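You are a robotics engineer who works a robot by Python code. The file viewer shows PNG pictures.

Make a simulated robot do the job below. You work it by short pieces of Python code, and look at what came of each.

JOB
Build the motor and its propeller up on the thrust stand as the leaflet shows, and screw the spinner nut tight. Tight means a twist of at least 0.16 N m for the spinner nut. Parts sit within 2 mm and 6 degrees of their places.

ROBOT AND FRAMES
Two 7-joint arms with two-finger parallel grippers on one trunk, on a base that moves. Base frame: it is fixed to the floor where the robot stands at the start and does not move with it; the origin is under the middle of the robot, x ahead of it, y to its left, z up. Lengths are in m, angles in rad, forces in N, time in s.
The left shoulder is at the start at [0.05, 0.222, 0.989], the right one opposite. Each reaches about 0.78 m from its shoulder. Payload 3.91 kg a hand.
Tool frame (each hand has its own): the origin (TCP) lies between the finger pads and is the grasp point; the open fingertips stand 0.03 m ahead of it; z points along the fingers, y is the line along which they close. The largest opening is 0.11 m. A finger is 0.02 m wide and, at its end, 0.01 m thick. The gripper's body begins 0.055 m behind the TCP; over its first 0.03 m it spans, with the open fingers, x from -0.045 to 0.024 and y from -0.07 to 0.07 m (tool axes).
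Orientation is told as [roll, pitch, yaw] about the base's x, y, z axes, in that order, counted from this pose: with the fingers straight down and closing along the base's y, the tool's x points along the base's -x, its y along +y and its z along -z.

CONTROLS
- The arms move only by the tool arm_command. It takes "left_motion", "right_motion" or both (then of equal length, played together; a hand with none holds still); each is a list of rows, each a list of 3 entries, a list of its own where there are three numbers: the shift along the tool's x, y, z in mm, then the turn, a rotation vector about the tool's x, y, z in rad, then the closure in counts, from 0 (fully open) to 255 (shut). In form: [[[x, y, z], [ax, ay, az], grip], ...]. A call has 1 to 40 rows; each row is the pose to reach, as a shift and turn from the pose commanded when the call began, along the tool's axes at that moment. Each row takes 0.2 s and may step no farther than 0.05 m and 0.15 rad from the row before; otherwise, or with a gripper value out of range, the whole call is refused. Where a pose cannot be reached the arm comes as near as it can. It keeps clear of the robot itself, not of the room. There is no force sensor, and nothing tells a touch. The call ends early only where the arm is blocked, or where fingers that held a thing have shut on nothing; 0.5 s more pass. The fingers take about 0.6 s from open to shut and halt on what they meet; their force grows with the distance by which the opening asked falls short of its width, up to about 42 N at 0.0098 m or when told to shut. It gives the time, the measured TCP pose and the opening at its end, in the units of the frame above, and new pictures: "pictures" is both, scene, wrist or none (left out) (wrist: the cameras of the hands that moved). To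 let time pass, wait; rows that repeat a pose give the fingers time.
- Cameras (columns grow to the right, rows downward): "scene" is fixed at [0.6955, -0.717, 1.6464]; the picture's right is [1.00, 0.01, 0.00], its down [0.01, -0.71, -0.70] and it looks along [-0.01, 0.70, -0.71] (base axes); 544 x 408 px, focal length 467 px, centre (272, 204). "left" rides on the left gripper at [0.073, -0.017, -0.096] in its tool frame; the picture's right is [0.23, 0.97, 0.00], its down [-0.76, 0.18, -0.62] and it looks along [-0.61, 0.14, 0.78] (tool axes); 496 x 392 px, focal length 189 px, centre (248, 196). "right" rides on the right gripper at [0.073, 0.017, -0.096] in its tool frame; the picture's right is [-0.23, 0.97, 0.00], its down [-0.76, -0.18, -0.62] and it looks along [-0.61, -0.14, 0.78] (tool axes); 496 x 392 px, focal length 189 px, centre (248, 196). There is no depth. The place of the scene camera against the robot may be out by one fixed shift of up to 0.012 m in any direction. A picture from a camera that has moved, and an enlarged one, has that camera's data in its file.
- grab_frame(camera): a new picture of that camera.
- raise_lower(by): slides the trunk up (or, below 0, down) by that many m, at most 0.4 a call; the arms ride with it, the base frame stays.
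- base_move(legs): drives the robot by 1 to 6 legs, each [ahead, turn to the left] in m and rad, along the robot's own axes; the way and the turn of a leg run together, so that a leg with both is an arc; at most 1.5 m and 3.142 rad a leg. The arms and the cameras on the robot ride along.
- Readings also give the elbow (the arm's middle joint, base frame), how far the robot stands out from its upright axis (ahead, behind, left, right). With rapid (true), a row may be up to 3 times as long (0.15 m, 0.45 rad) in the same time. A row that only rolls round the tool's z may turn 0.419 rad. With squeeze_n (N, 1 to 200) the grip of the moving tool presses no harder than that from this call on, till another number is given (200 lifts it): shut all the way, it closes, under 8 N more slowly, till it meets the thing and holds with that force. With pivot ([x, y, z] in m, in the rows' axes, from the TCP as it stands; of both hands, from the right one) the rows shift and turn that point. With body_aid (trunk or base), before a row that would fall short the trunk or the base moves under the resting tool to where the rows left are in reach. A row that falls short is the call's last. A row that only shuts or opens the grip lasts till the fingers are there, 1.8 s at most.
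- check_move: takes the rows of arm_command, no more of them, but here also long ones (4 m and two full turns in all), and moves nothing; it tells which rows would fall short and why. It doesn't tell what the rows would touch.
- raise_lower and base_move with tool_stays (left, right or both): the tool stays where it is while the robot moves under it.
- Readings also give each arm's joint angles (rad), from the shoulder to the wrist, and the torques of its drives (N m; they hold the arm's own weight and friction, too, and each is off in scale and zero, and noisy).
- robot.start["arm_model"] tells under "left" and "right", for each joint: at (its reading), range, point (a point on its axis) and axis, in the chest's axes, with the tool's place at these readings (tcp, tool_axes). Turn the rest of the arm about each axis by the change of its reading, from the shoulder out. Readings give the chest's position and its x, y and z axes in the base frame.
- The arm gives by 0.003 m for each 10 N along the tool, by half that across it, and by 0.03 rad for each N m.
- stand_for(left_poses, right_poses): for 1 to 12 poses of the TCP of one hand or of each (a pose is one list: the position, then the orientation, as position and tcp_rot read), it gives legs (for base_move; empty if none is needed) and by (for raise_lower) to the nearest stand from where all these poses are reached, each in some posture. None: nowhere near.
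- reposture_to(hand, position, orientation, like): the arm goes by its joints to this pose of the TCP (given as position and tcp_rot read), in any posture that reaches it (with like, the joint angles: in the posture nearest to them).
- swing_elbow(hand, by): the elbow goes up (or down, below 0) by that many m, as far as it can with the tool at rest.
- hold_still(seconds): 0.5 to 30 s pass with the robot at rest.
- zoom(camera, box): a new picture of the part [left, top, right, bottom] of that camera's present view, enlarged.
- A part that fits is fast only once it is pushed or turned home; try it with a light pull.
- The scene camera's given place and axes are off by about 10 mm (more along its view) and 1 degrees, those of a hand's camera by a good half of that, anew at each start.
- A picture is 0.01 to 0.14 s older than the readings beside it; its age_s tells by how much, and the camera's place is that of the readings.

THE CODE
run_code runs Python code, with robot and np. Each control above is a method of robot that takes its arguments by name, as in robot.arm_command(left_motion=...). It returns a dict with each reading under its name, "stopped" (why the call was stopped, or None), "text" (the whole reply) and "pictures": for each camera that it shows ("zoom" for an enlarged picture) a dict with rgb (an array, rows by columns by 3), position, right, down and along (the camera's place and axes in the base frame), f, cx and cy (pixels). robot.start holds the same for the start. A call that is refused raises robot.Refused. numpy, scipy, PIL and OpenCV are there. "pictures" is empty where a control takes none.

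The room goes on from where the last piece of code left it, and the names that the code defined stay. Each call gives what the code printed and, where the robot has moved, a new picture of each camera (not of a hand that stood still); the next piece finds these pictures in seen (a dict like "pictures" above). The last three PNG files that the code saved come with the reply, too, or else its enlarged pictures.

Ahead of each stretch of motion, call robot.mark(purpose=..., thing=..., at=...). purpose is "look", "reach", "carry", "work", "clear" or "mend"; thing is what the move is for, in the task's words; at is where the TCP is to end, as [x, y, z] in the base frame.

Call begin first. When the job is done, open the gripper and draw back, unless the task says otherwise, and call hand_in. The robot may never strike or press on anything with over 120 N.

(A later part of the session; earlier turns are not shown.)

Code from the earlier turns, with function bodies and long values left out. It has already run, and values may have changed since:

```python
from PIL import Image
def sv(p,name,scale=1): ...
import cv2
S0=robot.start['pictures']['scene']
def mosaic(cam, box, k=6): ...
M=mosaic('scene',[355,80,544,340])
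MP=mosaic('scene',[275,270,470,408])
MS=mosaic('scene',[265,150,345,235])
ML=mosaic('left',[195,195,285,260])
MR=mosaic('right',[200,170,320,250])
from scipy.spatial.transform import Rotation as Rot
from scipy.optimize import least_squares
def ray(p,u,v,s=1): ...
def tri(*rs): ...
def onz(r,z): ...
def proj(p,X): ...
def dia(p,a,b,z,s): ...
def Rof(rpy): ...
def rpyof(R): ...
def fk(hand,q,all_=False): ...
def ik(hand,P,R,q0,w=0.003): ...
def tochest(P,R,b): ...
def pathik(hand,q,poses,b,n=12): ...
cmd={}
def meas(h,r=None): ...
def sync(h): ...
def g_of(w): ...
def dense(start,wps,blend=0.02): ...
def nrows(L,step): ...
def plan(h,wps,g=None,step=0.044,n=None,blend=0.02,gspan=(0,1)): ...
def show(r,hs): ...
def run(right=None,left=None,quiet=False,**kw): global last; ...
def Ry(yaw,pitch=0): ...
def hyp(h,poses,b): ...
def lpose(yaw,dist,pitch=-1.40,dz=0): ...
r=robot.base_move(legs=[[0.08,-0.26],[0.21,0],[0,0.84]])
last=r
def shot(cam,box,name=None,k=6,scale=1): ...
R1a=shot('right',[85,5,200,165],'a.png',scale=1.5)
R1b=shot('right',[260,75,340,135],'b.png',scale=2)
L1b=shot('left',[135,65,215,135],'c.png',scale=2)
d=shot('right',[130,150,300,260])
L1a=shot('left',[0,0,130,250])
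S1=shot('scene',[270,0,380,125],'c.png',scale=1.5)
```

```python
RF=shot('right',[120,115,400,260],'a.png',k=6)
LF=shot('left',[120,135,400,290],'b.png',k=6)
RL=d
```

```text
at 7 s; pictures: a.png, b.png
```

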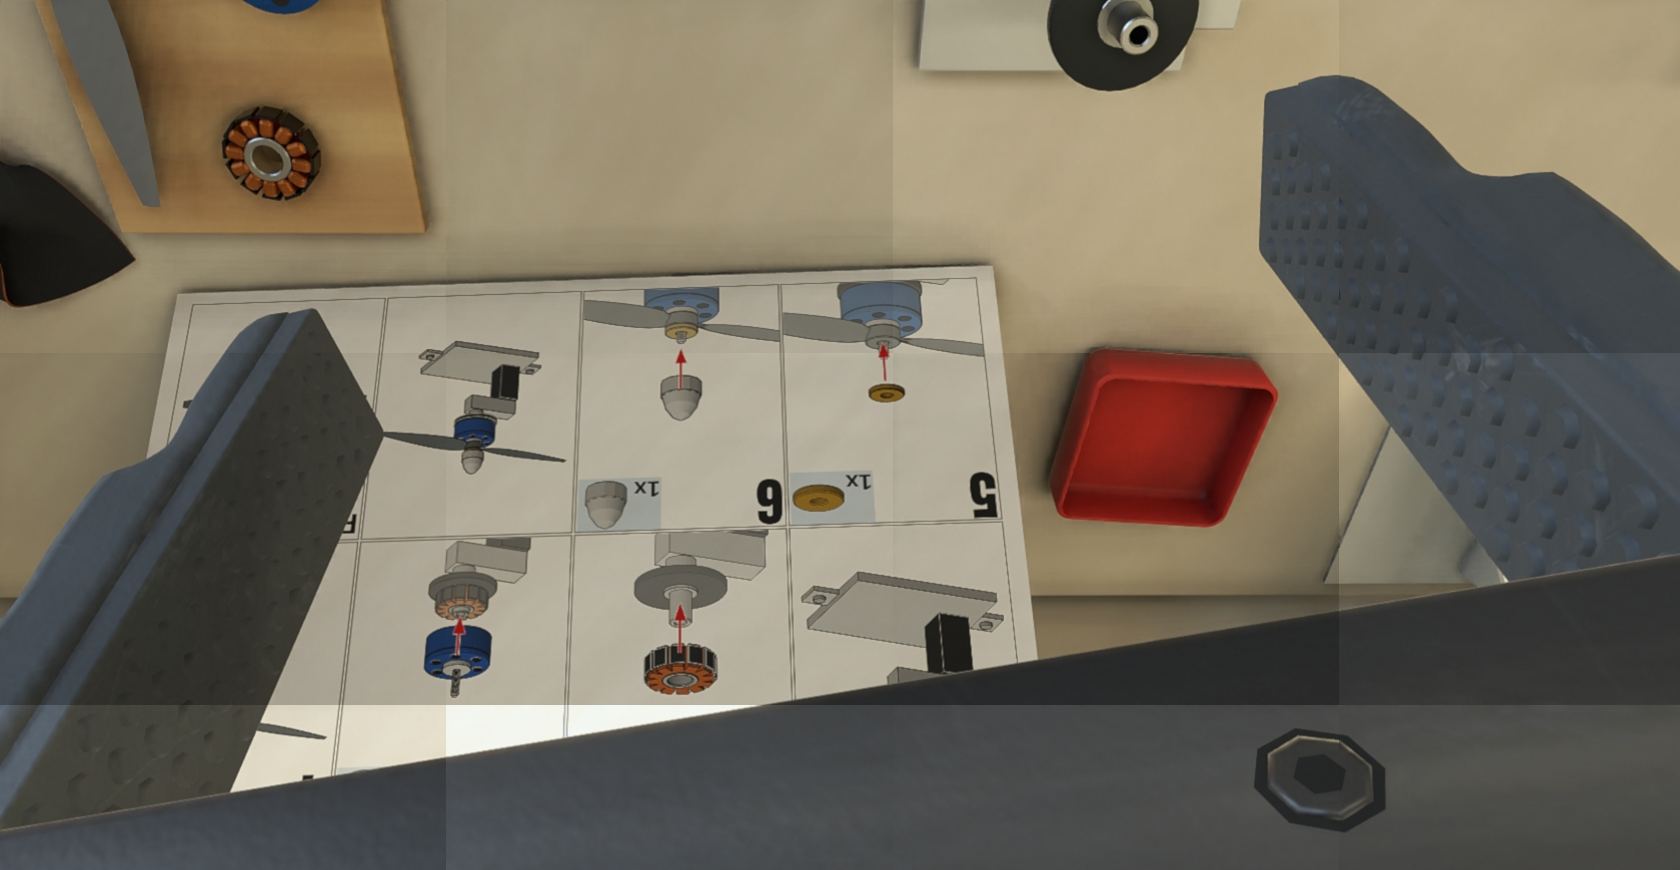

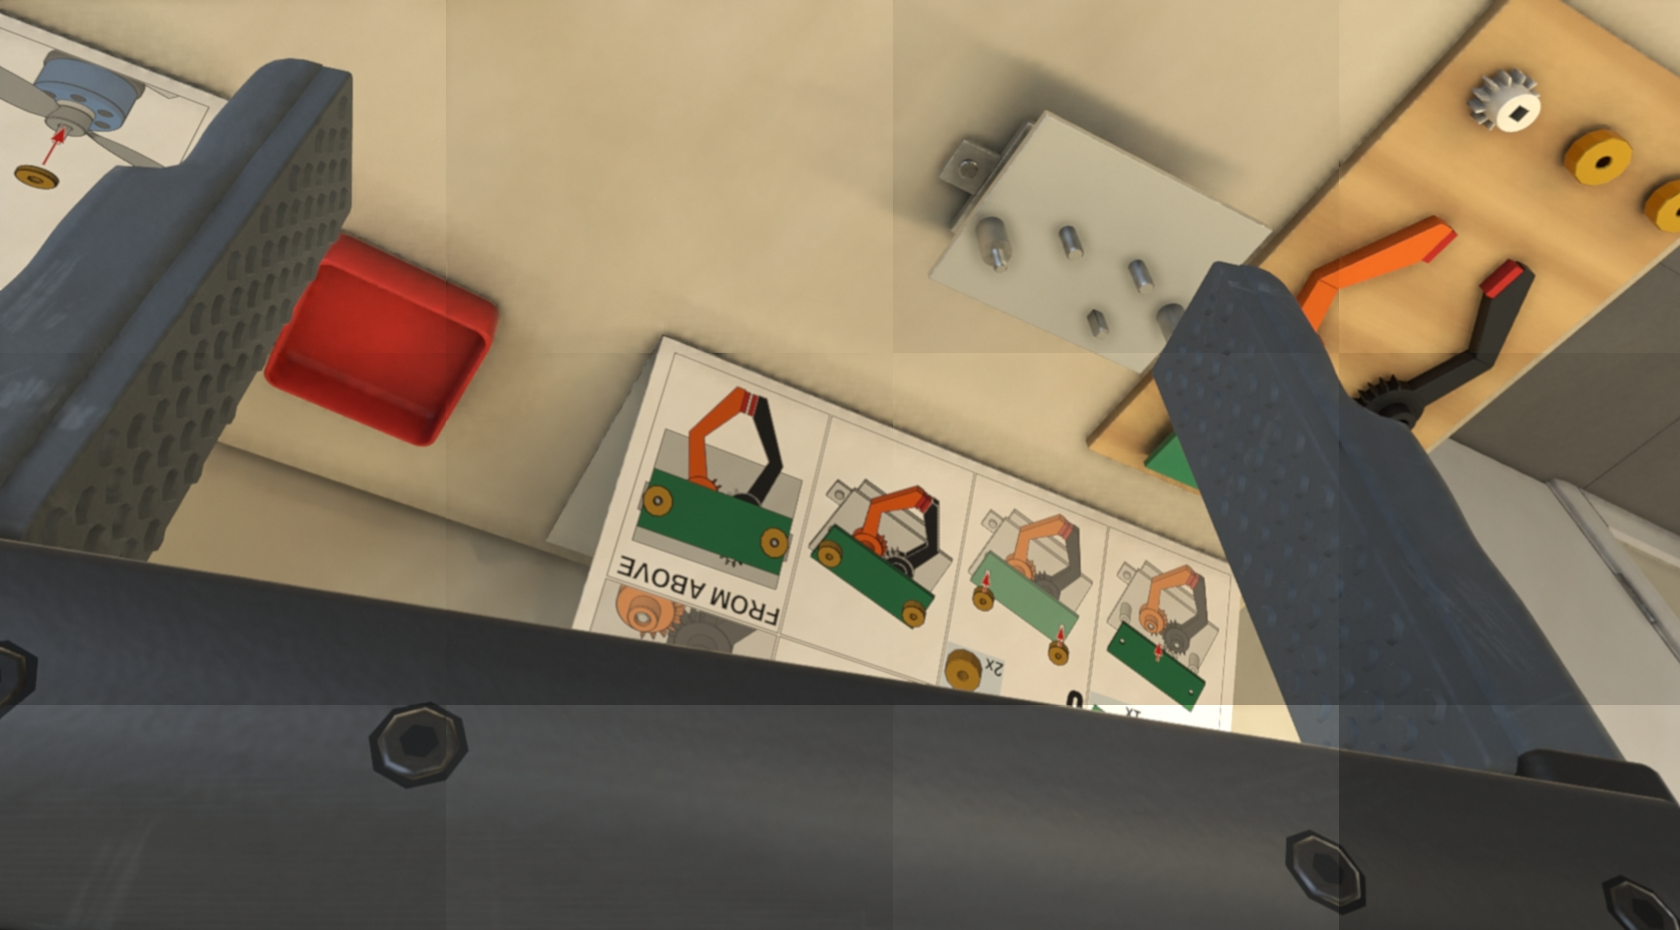

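```python
def camR(d): return Rot.from_matrix(np.stack([d['right'],d['down'],d['along']],1)).as_matrix()
MN={'right':(np.array([0.073,0.0171,-0.096]),camR(dict(right=[-0.2277,0.9737,0],down=[-0.7615,-0.1781,-0.6231],along=[-0.6068,-0.1419,0.7821]))),
    'left':(np.array([0.073,-0.0171,-0.096]),camR(dict(right=[0.2277,0.9737,0],down=[-0.7615,0.1781,-0.6231],along=[-0.6068,0.1419,0.7821])))}
ST={}; OB=[]; TOB=[]; SOB=[]; SAMEZ=[]; SAMEXY=[]
def station(name,h,d,tcp=None):
    P,R=tcp or d['tcp'][h]
    R2=camR(d)@MN[h][1].T; P2=d['position']-R2@MN[h][0]
    ST[name]=(h,(P+P2)/2,Rot.from_matrix([R,R2]).mean().as_matrix())
def nrm(d,uv,s=None):
    s=s or d.get('s',1); return np.array([(uv[0]/s-d['cx'])/d['f'],(uv[1]/s-d['cy'])/d['f']])
def obs(st,d,pts,s=None,sig=1.0):
    for k,uv in pts.items(): OB.append((st,k,nrm(d,uv,s),sig/d['f']))
station('R0','right',MR,meas('right',robot.start));station('L0','left',ML,meas('left',robot.start))
station('R1','right',R1a);station('L1','left',L1b)
obs('S',MP,dict(bNL=(57,424),bNR=(293,999),bFR=(1460,578),bFL=(1121,89),d200=(665,310),d140=(667,248),d20=(796,267),d260=(728,352),stator=(1114,293),washer=(547.5,412.5),hub=(855,619.5),t1=(335,791),t2=(352,823),t3=(1321,447),t4=(1339,481),collar=(733.5,279.5),shaft=(745,231)),1.3)
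obs('R1',R1a,dict(bNR=(30,87),bNL=(708,94),bFL=(951,1338),bFR=(498,1337),d200=(696,839),d140=(765,877),d20=(734,985),d260=(647,878),stator=(715.5,1228),washer=(627.5,676),hub=(377,855),t2=(139,221),t1=(182,220),t4=(529,1298),t3=(555,1300),collar=(710.5,917),shaft=(683,938)))
obs('R0',MR,dict(bNL=(849,401),bNR=(361,636),t1=(509,690),t2=(483,705)),2)
obs('S',MS,dict(pNR=(361,869),pNL=(152,474),pFR=(830,748),bolt=(623,855),cNL=(361,194),tube=(511,175.5),disc=(506,263),fl=(506.5,251)),2)
obs('L0',ML,dict(pNR=(254,237),pNL=(732,205),pFR=(331,493),bolt=(248,372),cNL=(713,544),pFL=(761,467)),2)
obs('R1',R1b,dict(pNR=(203,119),pNL=(795,124),pFR=(161,618),pFL=(681,620),bolt=(122,385),cNL=(812,433),tube=(598,551),disc=(567,510),fl=(571,519)))
obs('L1',L1b,dict(pNR=(234,73),pNL=(838,396),pFL=(693,823),bolt=(125,303),cNL=(644,663),tube=(278,652),disc=(319,611),fl=(318,619)))
obs('S',M,dict(l02=(69,665),l42=(706,1476),l31=(779,960),l11=(410,566),l21=(582,749),l12=(199,828),l22=(346,1016),l32=(515,1230)),1)
obs('R1',RF,dict(l02=(976,278),l42=(193,304),l31=(359,540),l11=(788,527),l21=(573,534),l12=(781,285),l22=(583,292),l32=(386,298)))
obs('L1',L1a,dict(l11=(549,1078),l21=(259,986),l12=(703,833),l22=(453,738),l32=(177,632),bFL=(244,576)))
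obs('L1',LF,dict(l02=(210,107),gFR=(1088,443),gNR=(1046,113),gPF=(930,275)))
obs('S',S1,dict(gFR=(159,793),gPF=(96,984)))
for h,d,pts in (('right',RF,[(314,309),(384,432),(1265,94),(1259,250)]),('left',LF,[(352,72),(351,211),(1215,262),(1153,373)])):
    for uv,X in zip(pts,[(0.01,-.055,.03),(-0.01,-.055,.03),(0.01,.055,.03),(-0.01,.055,.03)]):
        TOB.append((h,np.array(X),nrm(d,uv),8/d['f']))
        n=nrm(d,uv);dd=MN[h][1]@np.r_[n,1];print(h,X,MN[h][0]+dd*(0.03-MN[h][0][2])/dd[2])
SOB+= [('R1',np.array([0.01,.055,.03]),nrm(S1,(181,652)),6/S1['f']),('R1',np.array([-0.01,.055,.03]),nrm(S1,(265,625)),6/S1['f'])]
SAMEZ+=[['bNL','bNR','bFR','bFL'],['pNR','pNL','pFR','pFL'],['d200','d140','d20','d260'],['l02','l12','l22','l32','l42']]
SAMEXY+=[['tube','disc','fl'],['collar','shaft']]
SC0=(np.array(S0['position']),camR(S0))
def rv(v): return cv2.Rodrigues(np.asarray(v,float))[0]
PT={}; MT=dict(MN); SC=SC0; SP={}
def BA(verbose=True):
    global SC
    sn=list(ST); cnt={}
    for o in OB: cnt.setdefault(o[1],set()).add(o[0])
    pn=[k for k in cnt if len(cnt[k])>1]; ob=[o for o in OB if o[1] in pn]
    def cams(x):
        sc=(SC0[0]+x[0:3],rv(x[3:6])@SC0[1])
        mt={h:(MN[h][0]+x[i:i+3],rv(x[i+3:i+6])@MN[h][1]) for h,i in (('right',6),('left',12))}
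        C={'S':sc};sp={}
        for j,n in enumerate(sn):
            h,P,R=ST[n];i=18+6*j;P=P+x[i:i+3];R=rv(x[i+3:i+6])@R;sp[n]=(P,R)
            C[n]=(P+R@mt[h][0],R@mt[h][1])
        return C,mt,sp
    n0=18+6*len(sn); x0=np.zeros(n0+3*len(pn)); C,_,_=cams(x0)
    for j,k in enumerate(pn):
        rs=[]
        for o in ob:
            if o[1]==k: d=C[o[0]][1]@np.r_[o[2],1]; rs.append((C[o[0]][0],d/np.linalg.norm(d)))
        x0[n0+3*j:n0+3*j+3]=tri(*rs)[0]
    sg=np.r_[[.012]*3,[.015]*3,([.004]*3+[.008]*3)*2,([.0005]*3+[.001]*3)*len(sn)]
    pi=np.array([pn.index(o[1]) for o in ob]);uv=np.array([o[2] for o in ob]);so=np.array([o[3] for o in ob])
    def f(x):
        C,mt,sp=cams(x);X=x[n0:].reshape(-1,3)
        cp=np.array([C[o[0]][0] for o in ob]);cr=np.array([C[o[0]][1] for o in ob])
        d=np.einsum('nij,ni->nj',cr,X[pi]-cp)
        res=[((d[:,:2]/d[:,2:]-uv)/so[:,None]).ravel(),x[:n0]/sg]
        for h,Xt,n,s in TOB:
            d=mt[h][1].T@(Xt-mt[h][0]);res.append((d[:2]/d[2]-n)/s)
        for st,Xt,n,s in SOB:
            d=C['S'][1].T@(sp[st][0]+sp[st][1]@Xt-C['S'][0]);res.append((d[:2]/d[2]-n)/s)
        for g in SAMEZ:
            zz=X[[pn.index(k) for k in g if k in pn],2];res.append((zz-zz.mean())/.0003)
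        for g in SAMEXY:
            zz=X[[pn.index(k) for k in g if k in pn],:2];res.append(((zz-zz.mean(0))/.0001).ravel())
        return np.concatenate(res)
    s=least_squares(f,x0,x_scale=0.001,loss='soft_l1',f_scale=2,max_nfev=40)
    C,mt,sp=cams(s.x);MT.update(mt);SC=C['S'];SP.update(sp)
    for j,k in enumerate(pn): PT[k]=s.x[n0+3*j:n0+3*j+3]
    if verbose:
        sd=np.sqrt(np.diag(np.linalg.inv(s.jac.T@s.jac)))
        print('scene',s.x[:6],'\nright',s.x[6:12],sd[6:12],'\nleft',s.x[12:18])
        for j,n in enumerate(sn): print(n,s.x[18+6*j:24+6*j])
        e=s.fun[:2*len(ob)].reshape(-1,2);print('rms',np.sqrt((e**2).mean()),[(o[0],o[1],np.round(x,1)) for o,x in zip(ob,e) if np.abs(x).max()>2.5])
BA()
for k in PT: print(k,PT[k])
```

```text
right (0.01, -0.055, 0.03) [ 0.0162 -0.0551  0.03  ]
right (-0.01, -0.055, 0.03) [-0.0036 -0.0548  0.03  ]
right (0.01, 0.055, 0.03) [0.017  0.0609 0.03  ]
right (-0.01, 0.055, 0.03) [-0.0026  0.0609  0.03  ]
left (0.01, -0.055, 0.03) [ 0.0072 -0.052   0.03  ]
left (-0.01, -0.055, 0.03) [-0.0122 -0.0521  0.03  ]
left (0.01, 0.055, 0.03) [0.0059 0.0594 0.03  ]
left (-0.01, 0.055, 0.03) [-0.0135  0.0596  0.03  ]
scene [-0.0056 -0.0009  0.0037  0.0075  0.0063 -0.0008] 
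right [-0.0093 -0.005   0.0051 -0.0121 -0.0013  0.0032] [0.0006 0.0006 0.0008 0.0024 0.0019 0.0025] 
left [ 0.0022 -0.0024  0.0016  0.0097 -0.0004 -0.003 ]
R0 [ 0.0003  0.0001  0.0002  0.0001 -0.0006  0.0001]
L0 [-0.0003 -0.0001 -0.0004 -0.0002  0.0008  0.0001]
R1 [-0.0002 -0.     -0.0001 -0.0002  0.0006 -0.0001]
L1 [ 0.0003  0.0001  0.0002  0.0005 -0.0006 -0.0001]
rms 0.5031448770574014 []
bNL [ 0.7014 -0.2494  0.8557]
bNR [ 0.7516 -0.3896  0.8556]
bFR [ 1.0326 -0.2892  0.8558]
bFL [ 0.9827 -0.1491  0.8557]
d200 [ 0.849  -0.2325  0.8809]
d140 [ 0.8519 -0.2147  0.8808]
d20 [ 0.8829 -0.22    0.8808]
d260 [ 0.8629 -0.244   0.8809]
stator [ 0.9621 -0.2213  0.8714]
washer [ 0.8192 -0.2548  0.8712]
hub [ 0.8825 -0.3121  0.8784]
t1 [ 0.762  -0.3509  0.8736]
t2 [ 0.7651 -0.3589  0.8749]
t3 [ 1.0012 -0.2655  0.8745]
t4 [ 1.0038 -0.2736  0.8732]
collar [ 0.8659 -0.2263  0.8848]
shaft [ 0.8659 -0.2263  0.9058]
pNR [0.7334 0.0154 0.8559]
pNL [0.6936 0.1275 0.8559]
pFR [0.8263 0.0486 0.8558]
bolt [0.7842 0.0202 0.855 ]
cNL [0.7348 0.1318 0.9271]
tube [0.7602 0.088  0.9688]
disc [0.7601 0.0879 0.9473]
fl [0.7602 0.088  0.9502]
pFL [0.7866 0.1604 0.856 ]
l02 [0.9115 0.119  0.8594]
l42 [ 1.0612 -0.2537  0.8595]
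l31 [ 1.0854 -0.1368  0.9723]
l11 [1.0105 0.0508 0.9726]
l21 [ 1.0479 -0.0433  0.973 ]
l12 [0.9491 0.0264 0.8597]
l22 [ 0.9866 -0.0673  0.8597]
l32 [ 1.0242 -0.1608  0.8596]
gFR [0.7252 0.5918 0.8595]
gPF [0.7021 0.4039 0.9056]
at 7 s; pictures: none, as the robot has not moved
```

```python
AX=np.array([0.760,0.088,0.962])
n=17
rr=plan('right',[([0.962,-0.221,0.96],Ry(0.082))],g=g_of(0.062),n=n)
ll=plan('left',[lpose(-0.45,0.17,dz=0.05)],g=g_of(0.08),n=n)
t=robot.check_move(right_motion=rr,left_motion=ll)['text'];print(t)
if 'every row is in reach' in t:
    robot.mark(purpose='reach',thing='stator',at=[0.962,-0.221,0.89])
    r=run(rr,ll)
```

```text
every row is in reach
t 10.6 stopped None
right [ 0.9626 -0.2179  0.9608] [0.003 0.002 0.085] gap 0.0618 err mm [0.6 3.1 0.8] 
  q [2.033, 1.077, -2.11, 1.119, -1.323, 1.555, -2.662] tau [11.8, -4.25, 3.85, -0.37, 0.03, -0.08, 0.12] elbow [0.7101, -0.3541, 1.1534]
left [0.6084 0.1624 1.0417] [ 0.016 -1.4   -0.461] gap 0.0789 err mm [-0.8  1.5  0.8] 
  q [1.606, 0.955, -1.677, 2.386, 0.227, -0.414, 1.347] tau [9.63, 0.46, 4.15, 0.17, -0.25, 0.19, 0.01] elbow [0.2318, 0.4453, 1.0947]
at 11 s; pictures: scene, right, left
```

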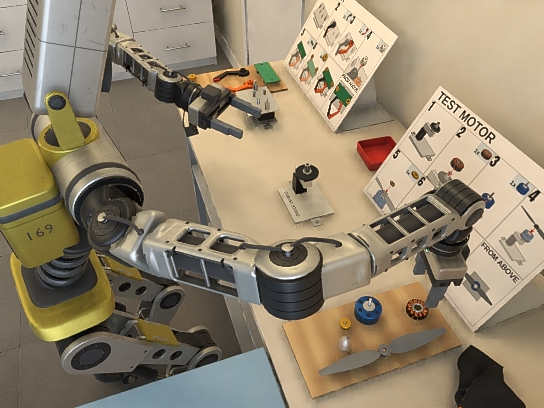

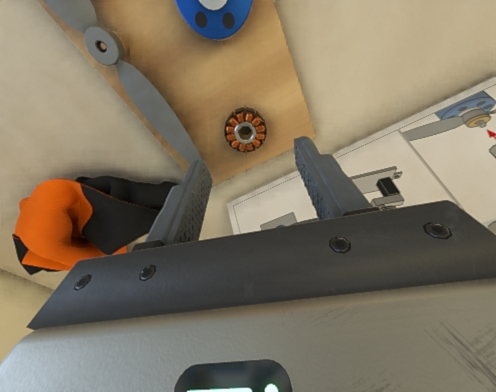

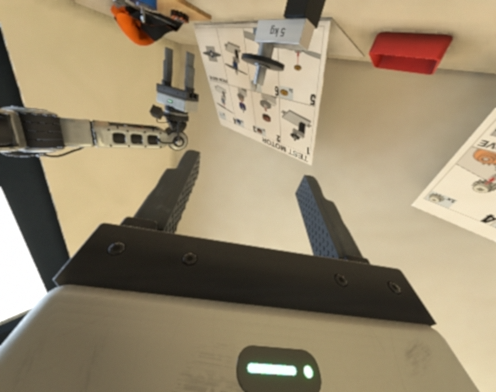

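```python
R2=shot('right',[70,0,345,215],'a.png')
L2=shot('left',[150,0,345,175],'b.png')
S2=shot('scene',[385,265,475,333],'c.png',scale=2)
print(last['text'])
```

```text
clock: 10.6
left_position: [0.6084, 0.1624, 1.0417]
left_tcp_rot: [0.016, -1.4, -0.461]
left_finger_gap: 0.0789
left_joint angles: [1.606, 0.955, -1.677, 2.386, 0.227, -0.414, 1.347]
left_joint torques: [9.63, 0.46, 4.15, 0.17, -0.25, 0.19, 0.01]
left_elbow: [0.2318, 0.4453, 1.0947]
right_position: [0.9626, -0.2179, 0.9608]
right_tcp_rot: [0.003, 0.002, 0.085]
right_finger_gap: 0.0618
right_joint angles: [2.033, 1.077, -2.11, 1.119, -1.323, 1.555, -2.662]
right_joint torques: [11.8, -4.25, 3.85, -0.37, 0.03, -0.08, 0.12]
right_elbow: [0.7101, -0.3541, 1.1534]
left joints allow a turn about the tool's z of: [5.76, -3.316]
right joints allow a turn about the tool's z of: [5.585, -0.349]
trunk travel left (down, up): [-0.331, 0.151]
robot x, y, heading: [0.2805, -0.0645, 0.586]
stands out: [0.53, 0.293, 0.515, 0.562]
chest position: [0.2858, -0.0644, 1.0916]
chest axes: [[0.8349, 0.5504, 0.0], [-0.5504, 0.8349, 0.0], [0.0, 0.0, 1.0]]
at 11 s; pictures: a.png, b.png, c.png
```

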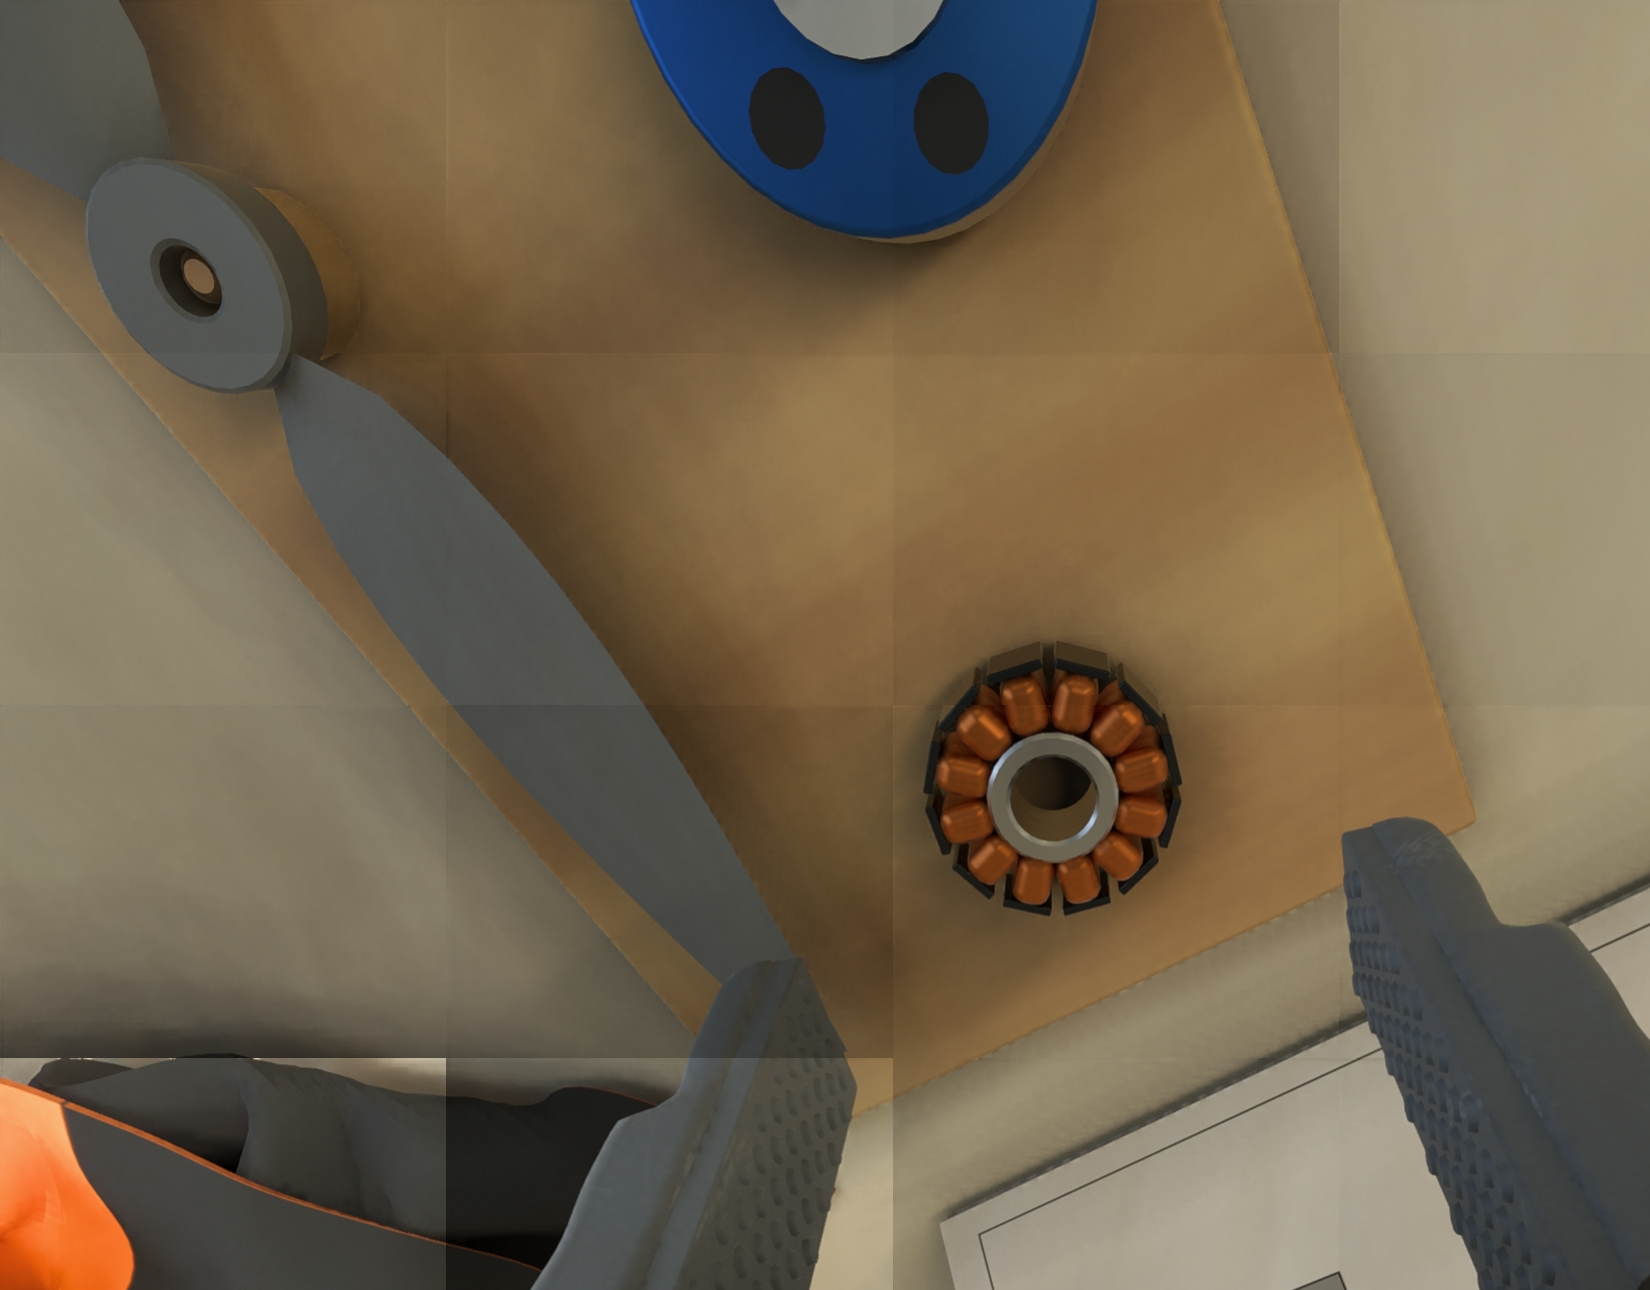

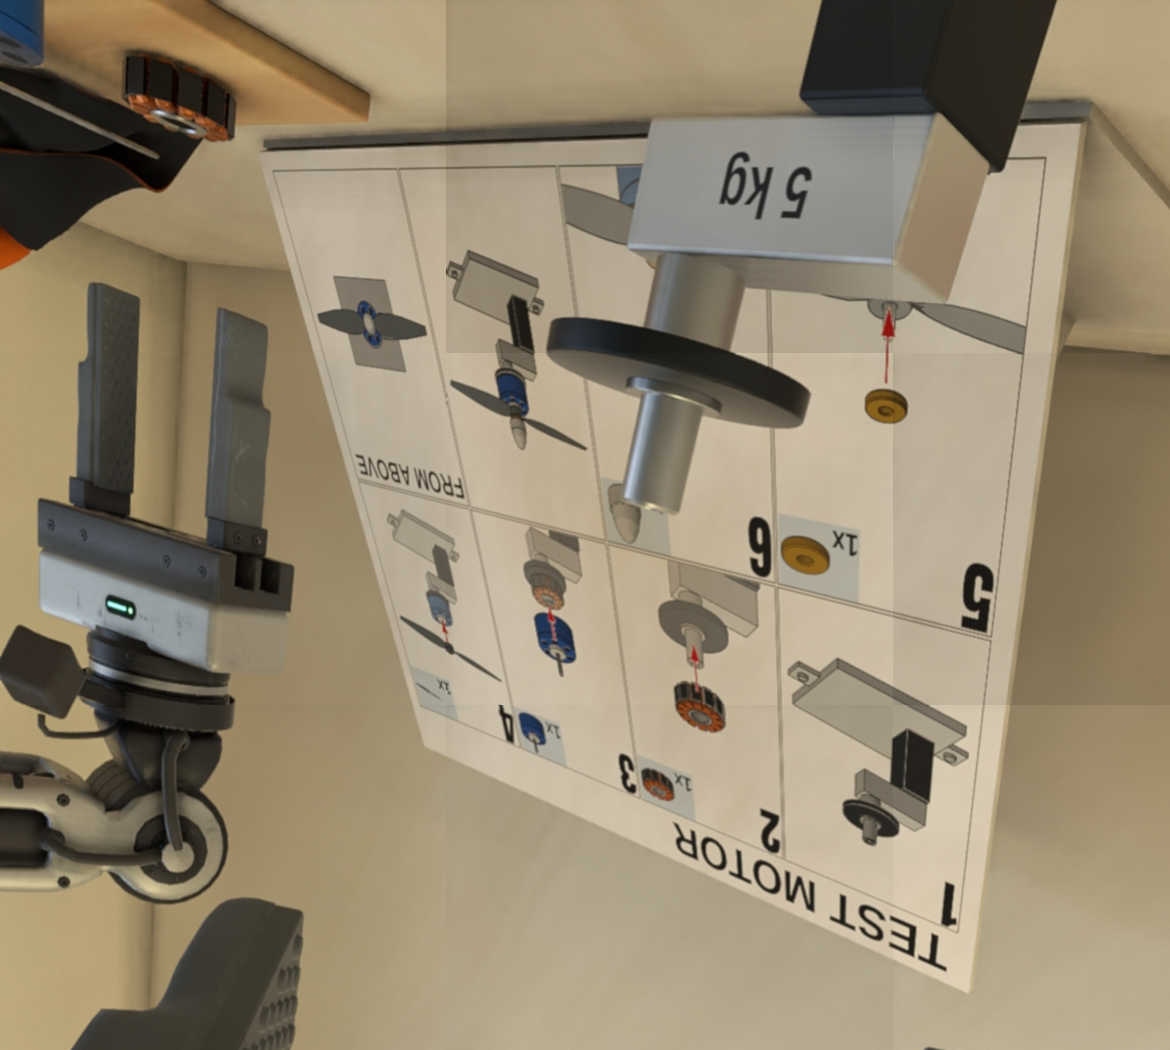

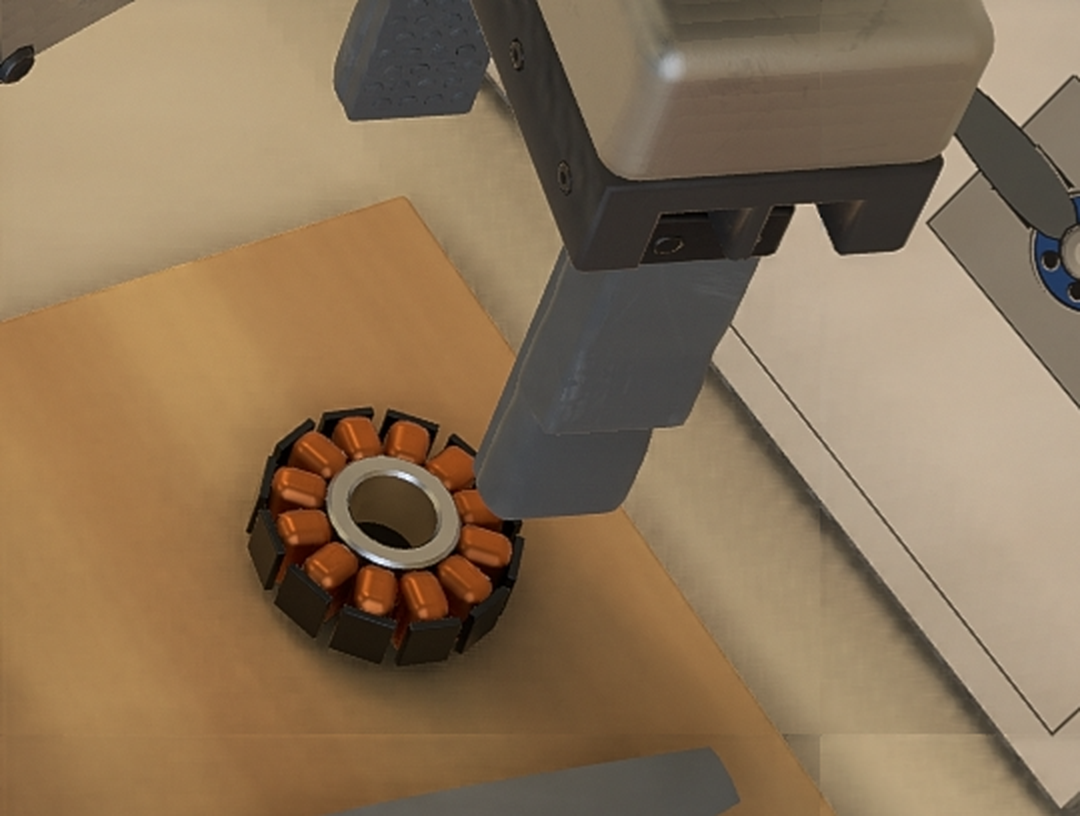

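```python
station('R2','right',R2);station('L2','left',L2)
obs('S',MP,dict(d320=(795,330)),1.3)
obs('R1',R1a,dict(d320=(667,949)))
obs('R2',R2,dict(d320=(787.5,119.5),d20=(951.5,124),hub=(187.5,281),stator=(1053.5,799),bFL=(1472,821),l42=(979,1235)))
obs('L2',L2,dict(l42=(273,171),l32=(400,170),l22=(558,166),l02=(1045,157),l31=(470,508),l21=(606,542),l11=(775,585),l10=(783,857),l00=(957,932),l41=(358,480),tube=(650,505),cNL=(893,261),stator=(177,122),bFL=(368,120),disc=(680,380),fl=(674,400)))
obs('S',M,dict(l00=(471,119),l10=(645,267),l41=(1006,1200)),1)
obs('L1',L1a,dict(l10=(357,1383)))
SAMEZ[2].append('d320')
for uv,X in zip([(801,957),(857,1086),(1342,833)],[(0.01,-.031,.03),(-0.01,-.031,.03),(0.01,.031,.03)]):
    TOB.append(('right',np.array(X),nrm(R2,uv),8/R2['f']))
SOB+= [('R2',np.array([0.01,.031,.03]),nrm(S2,(350,121)),2/S2['f']),('R2',np.array([-0.01,.031,.03]),nrm(S2,(470,113)),2/S2['f'])]
BA()
for k in PT: print(k,PT[k])
def cal(d,st=None):
    e=dict(d); h=d.get('cam','scene')
    if h=='scene': P,R=SC
    else:
        if st is None: station('_',h,d); _,P,R=ST.pop('_')
        else: P,R=SP[st] if isinstance(st,str) else st
        P,R=P+R@MT[h][0],R@MT[h][1]
    e.update(position=P,right=R[:,0],down=R[:,1],along=R[:,2]); return e
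P,R=SP['R2']
print([proj(cal(L2,'L2'),P+R@np.array(X)) for X in [(0.01,-.031,.03),(-0.01,-.031,.03),(0.01,.031,.03)]])
print([proj(cal(S2),P+R@np.array(X))*2 for X in [(0.01,.031,.03),(-0.01,.031,.03)]])
c=cal(R2,'R2'); print([proj(c,P+R@np.array(X)) for X in [(0.01,-.031,.03),(-0.01,-.031,.03),(0.01,.031,.03)]])
zs=PT['stator'][2]
a=onz(ray(c,1049,664),zs-.002);b=onz(ray(c,1057,915),zs-.002);print('gap dir',np.degrees(np.arctan2(*(b-a)[1::-1])),np.linalg.norm(b-a))
print(dia(c,(1010,799),(1097,799),zs-.001,1),dia(c,(1003,799),(1104,799),zs,1))
```

```text
scene [-0.005  -0.0004  0.0047  0.0071  0.0058 -0.    ] 
right [-0.0089 -0.0051  0.0049 -0.0118 -0.0027  0.0022] [0.0004 0.0004 0.0005 0.0015 0.0014 0.0012] 
left [ 0.0029 -0.0033 -0.      0.0094 -0.0006 -0.0042]
R0 [ 0.0004  0.0001  0.0003  0.0001 -0.001   0.0001]
L0 [-0.0001 -0.0002 -0.0003 -0.0002  0.0006 -0.0001]
R1 [-0.0001  0.      0.0002 -0.0005  0.0007 -0.0002]
L1 [ 0.0006  0.0003 -0.0001  0.0011 -0.0006  0.0001]
R2 [-0.      0.      0.0001  0.0002  0.0001 -0.0001]
L2 [-0.0009 -0.0002 -0.0004  0.0001  0.0004 -0.0005]
rms 0.5972680343121796 [('L1', 'disc', array([3.4, 1. ]))]
bNL [ 0.7021 -0.2494  0.8568]
bNR [ 0.7524 -0.3894  0.8566]
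bFR [ 1.0333 -0.289   0.8569]
bFL [ 0.9833 -0.1491  0.8569]
d200 [ 0.8496 -0.2324  0.882 ]
d140 [ 0.8525 -0.2146  0.882 ]
d20 [ 0.8833 -0.2199  0.882 ]
d260 [ 0.8634 -0.2439  0.882 ]
stator [ 0.9625 -0.221   0.8725]
washer [ 0.8198 -0.2547  0.8722]
hub [ 0.8832 -0.3121  0.8797]
t1 [ 0.7627 -0.3508  0.8745]
t2 [ 0.7658 -0.3588  0.8759]
t3 [ 1.0017 -0.2652  0.8757]
t4 [ 1.0043 -0.2734  0.8744]
collar [ 0.8665 -0.2262  0.8859]
shaft [ 0.8665 -0.2262  0.9069]
pNR [0.7338 0.0151 0.8571]
pNL [0.694  0.1272 0.857 ]
pFR [0.8267 0.0484 0.857 ]
bolt [0.7846 0.02   0.8562]
cNL [0.7349 0.1309 0.929 ]
tube [0.7605 0.0878 0.97  ]
disc [0.7605 0.0879 0.9477]
fl [0.7605 0.0879 0.9511]
pFL [0.7868 0.1602 0.8572]
l02 [0.9118 0.1187 0.8604]
l42 [ 1.0619 -0.2534  0.8605]
l31 [ 1.0858 -0.1365  0.9737]
l11 [1.0105 0.0505 0.9741]
l21 [ 1.0482 -0.0432  0.9741]
l12 [0.9495 0.0264 0.8607]
l22 [ 0.9871 -0.0671  0.8606]
l32 [ 1.0248 -0.1604  0.8606]
gFR [0.7252 0.593  0.8594]
gPF [0.7023 0.4041 0.9061]
d320 [ 0.8803 -0.2376  0.8819]
l10 [1.0708 0.0753 1.0874]
l00 [1.0334 0.1677 1.0874]
l41 [ 1.123  -0.2288  0.9738]
[array([103.0089, 284.1871]), array([140.9288, 299.1813]), array([214.2109, 307.7015])]
[array([345.8911, 123.413 ]), array([470.6563, 115.1278])]
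[array([806.0452, 952.1661]), array([ 863.7323, 1089.1411]), array([1335.3049,  832.2008])]
gap dir -7.118178096960897 0.0407547483629659
(array([ 0.9629, -0.2209,  0.8715]), np.float64(0.01398087527670736)) (array([ 0.9625, -0.2209,  0.8725]), np.float64(0.016140674393271152))
at 11 s; pictures: none, as the robot has not moved
```

```python
cmd['right']=SP['R2']; cmd['left']=SP['L2']
G=np.array([0.9625,-0.221,0.890])
robot.mark(purpose='reach',thing='stator',at=G.tolist())
rows=plan('right',[(G,Ry(0.137))],n=6)
rows.append([rows[-1][0],rows[-1][1],255])
r=run(rows)
R3=shot('right',[185,120,345,240],'a.png')
L3=shot('left',[150,0,230,65],'b.png',scale=2)
```

```text
t 12.9 stopped None
right [ 0.9626 -0.2214  0.9037] [ 0.005 -0.008  0.137] gap 0.0001 err mm [ 0.1 -0.4 13.7] 
  q [1.899, 1.1, -2.101, 1.133, -1.332, 1.417, -2.721] tau [-0.22, -2.24, -2.49, 1.85, 0.3, -0.1, 0.16] elbow [0.7117, -0.358, 1.1312]
at 13 s; pictures: scene, right, a.png, b.png
```

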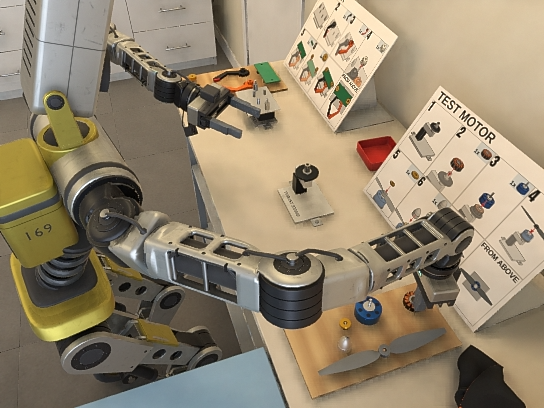

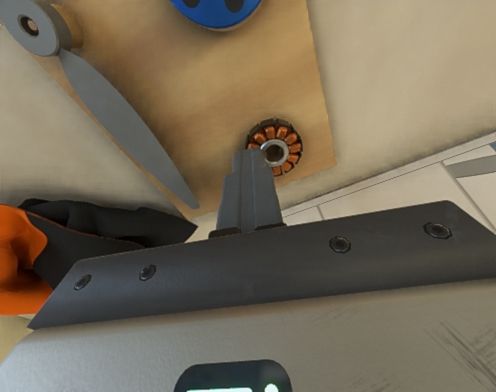

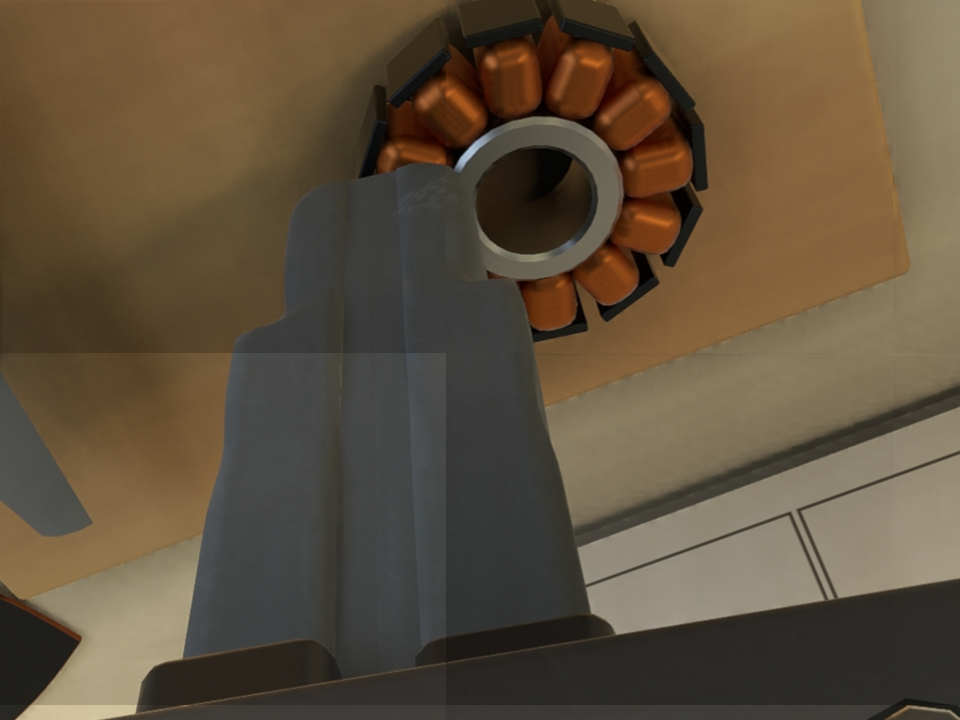

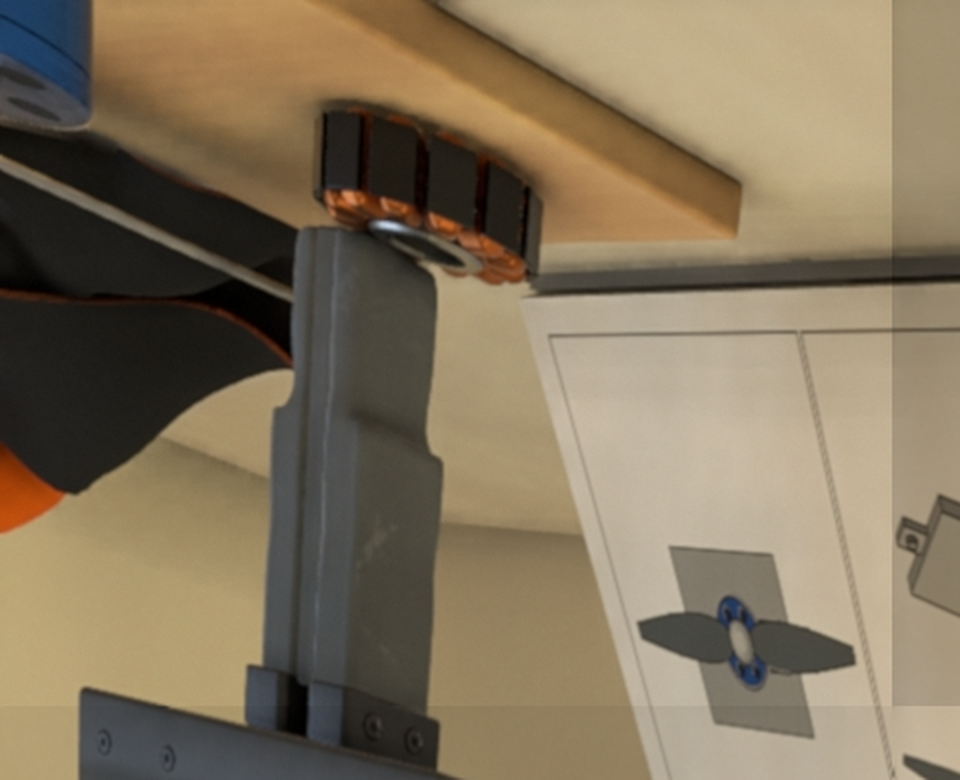

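```python
c=cal(R3); Ps=onz(ray(c,537,200),zs); print(Ps, onz(ray(c,907,273),0.8569))
a=onz(ray(c,552,26),zs-.002);b=onz(ray(c,596,326),zs-.002);print('gap dirs',np.degrees(np.arctan2(*(Ps-a)[1::-1])),np.degrees(np.arctan2(*(b-Ps)[1::-1])))
robot.mark(purpose='mend',thing='stator',at=[Ps[0],Ps[1],0.890])
rows=plan('right',[([0.9625,-0.221,0.918],Ry(0.137)),([Ps[0],Ps[1],0.918],Ry(0.137))],g=g_of(0.064),n=7,blend=0.003,gspan=(0.72,1))
r=run(rows)
R4=shot('right',[185,100,345,220],'a.png')
```

```text
[ 0.9587 -0.2039  0.8725] [ 0.983  -0.1509  0.8569]
gap dirs -5.889998475456162 21.572585585683093
t 14.8 stopped None
right [ 0.9568 -0.2079  0.9162] [-0.003  0.     0.139] gap 0.0635 err mm [-1.9 -4.  -1.8] 
  q [1.957, 1.082, -2.135, 1.175, -1.323, 1.445, -2.669] tau [10.86, -4.23, 4.31, -1.08, 0.17, -0.08, 0.05] elbow [0.7107, -0.3558, 1.1406]
at 15 s; pictures: scene, right, a.png
```

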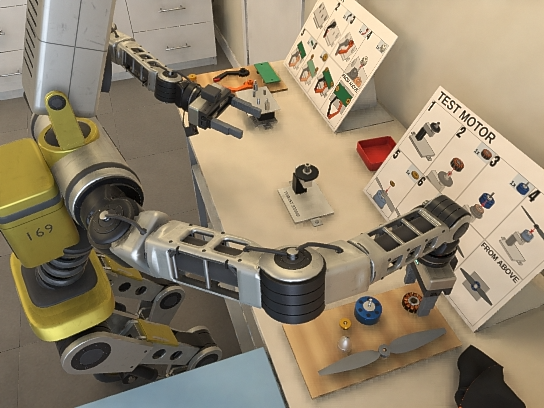

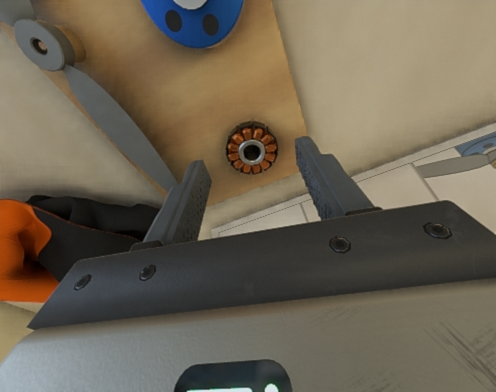

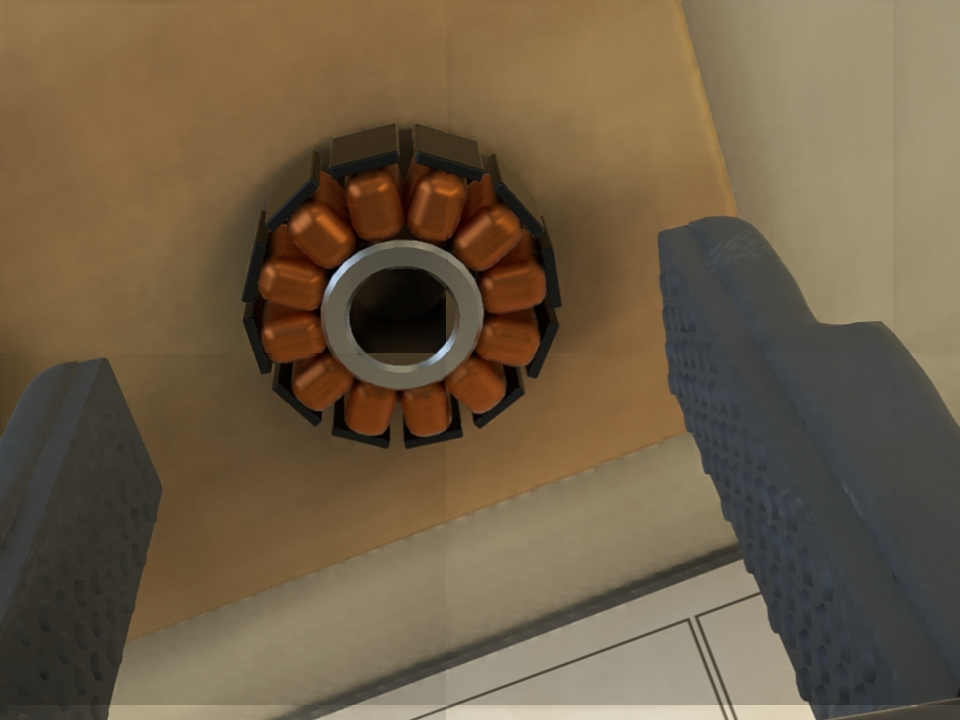

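```python
c=cal(R4); print(onz(ray(c,402.5,316),zs))
last=robot.hold_still(seconds=0.5); show(last,['right','left']); print(last['chest position'])
R4=shot('right',[185,100,345,220],'a.png')
S4=shot('scene',[385,265,475,333],'c.png',scale=2)
```

```text
[ 0.9573 -0.2059  0.8725]
t 15.3 stopped None
right [ 0.957  -0.2076  0.9157] [-0.002  0.004  0.137] gap 0.0635 err mm [-1.7 -3.7 -2.3] 
  q [1.955, 1.08, -2.133, 1.171, -1.323, 1.445, -2.67] tau [11.48, -4.24, 4.09, -1.02, 0.09, 0.03, 0.08] elbow [0.7114, -0.3545, 1.1366]
left [0.6069 0.1616 1.0413] [ 0.008 -1.399 -0.454] gap 0.0789 err mm [ 0.1 -0.9 -0.3] 
  q [1.607, 0.955, -1.679, 2.386, 0.229, -0.414, 1.347] tau [9.01, 0.23, 4.66, -0.13, -0.32, 0.26, 0.03] elbow [0.2318, 0.4453, 1.0947]
[0.2844, -0.0651, 1.0901]
at 15 s; pictures: scene, a.png, c.png
```

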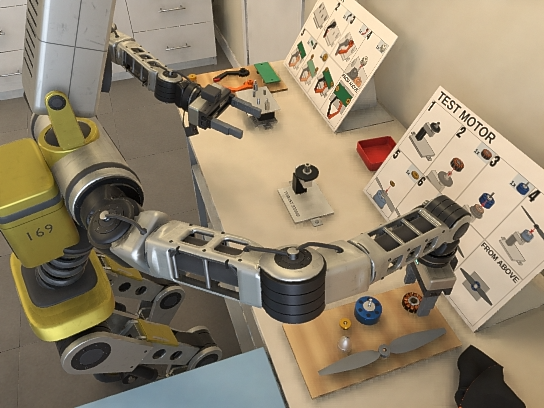

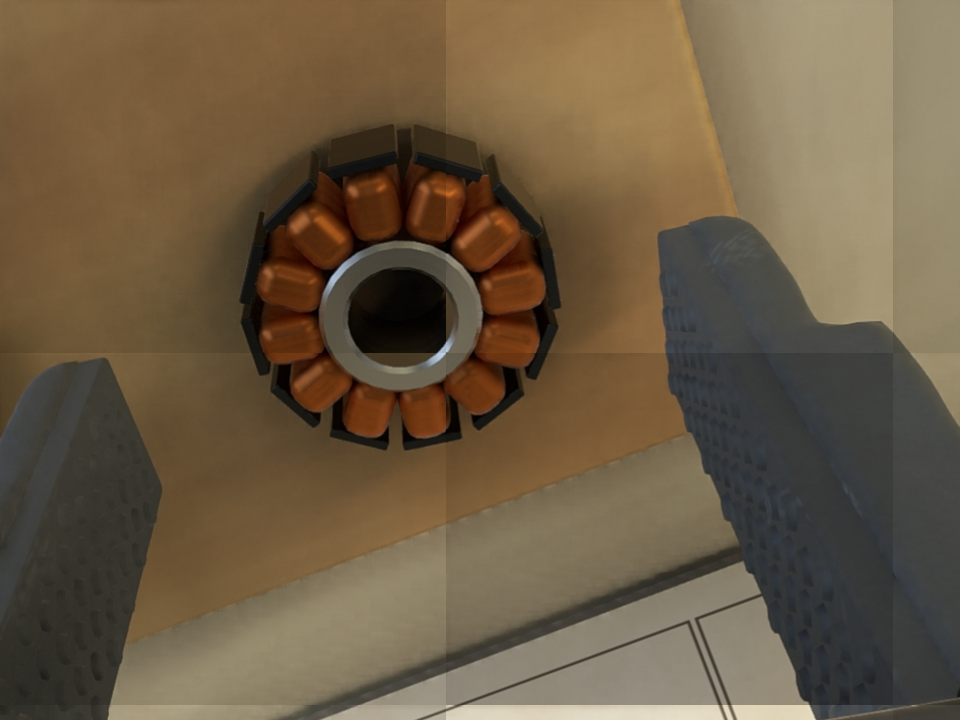

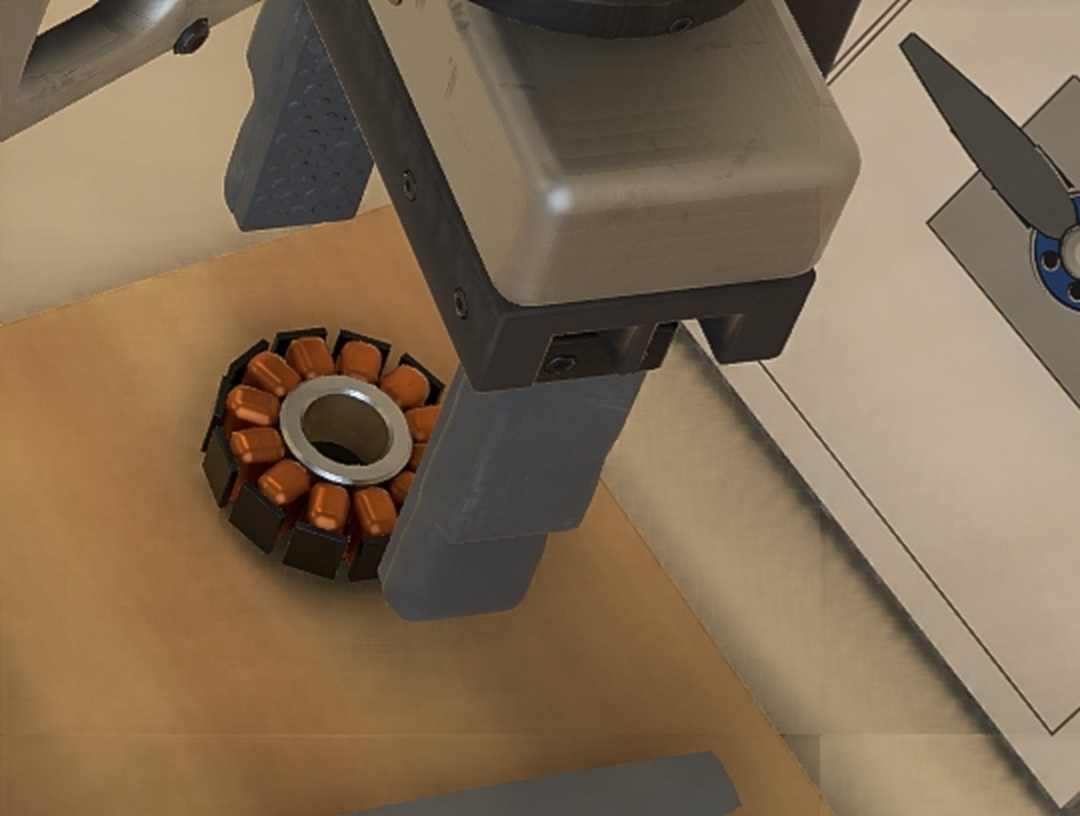

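```python
c=cal(R4); Ps=onz(ray(c,401,317),zs); Ps2=onz(ray(cal(S4),347,427,2),zs); print(Ps,Ps2)
a=onz(ray(c,406,150),zs-.002);b=onz(ray(c,396,449),zs-.002);gd=np.arctan2(*(b-a)[1::-1]);print(np.degrees(gd))
def best(h):
    d=robot.grab_frame(camera=h)['pictures'][h]; station('_',h,d,meas(h)); return ST.pop('_')[1:]
cmd['right']=best('right')
ys=gd+np.radians(15)
G=np.r_[((Ps+Ps2)/2)[:2],0.890]
r=run(plan('right',[(G,Ry(ys))],n=4))
def setgrip(h,g,**kw): return run(**{h:[[[0,0,0],[0,0,0],int(round(g))]]},**kw)
if abs(r['right_position'][2]-0.890)<0.003:
    r=setgrip('right',255)
R5=shot('right',[185,120,345,240],'a.png')
L5=shot('left',[150,0,230,65],'b.png',scale=2)
```

```text
[ 0.9572 -0.2057  0.8725] [ 0.9586 -0.2053  0.8725]
-6.502974050103861
t 16.3 stopped None
right [ 0.9593 -0.206   0.8913] [0.002 0.001 0.145] gap 0.0635 err mm [ 1.4 -0.5  1.3] 
  q [1.895, 1.079, -2.129, 1.168, -1.318, 1.386, -2.683] tau [11.55, -3.11, 3.94, -0.43, 0.04, -0.13, 0.14] elbow [0.7118, -0.3513, 1.13]
t 17.3 stopped None
right [ 0.9593 -0.2058  0.8913] [0.002 0.001 0.145] gap 0.0412 err mm [ 1.4 -0.3  1.3] 
  q [1.897, 1.079, -2.129, 1.168, -1.318, 1.386, -2.681] tau [11.35, -3.55, 3.93, -0.89, 0.05, -0.04, 0.08] elbow [0.7139, -0.3518, 1.129]
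at 17 s; pictures: scene, right, a.png, b.png
```

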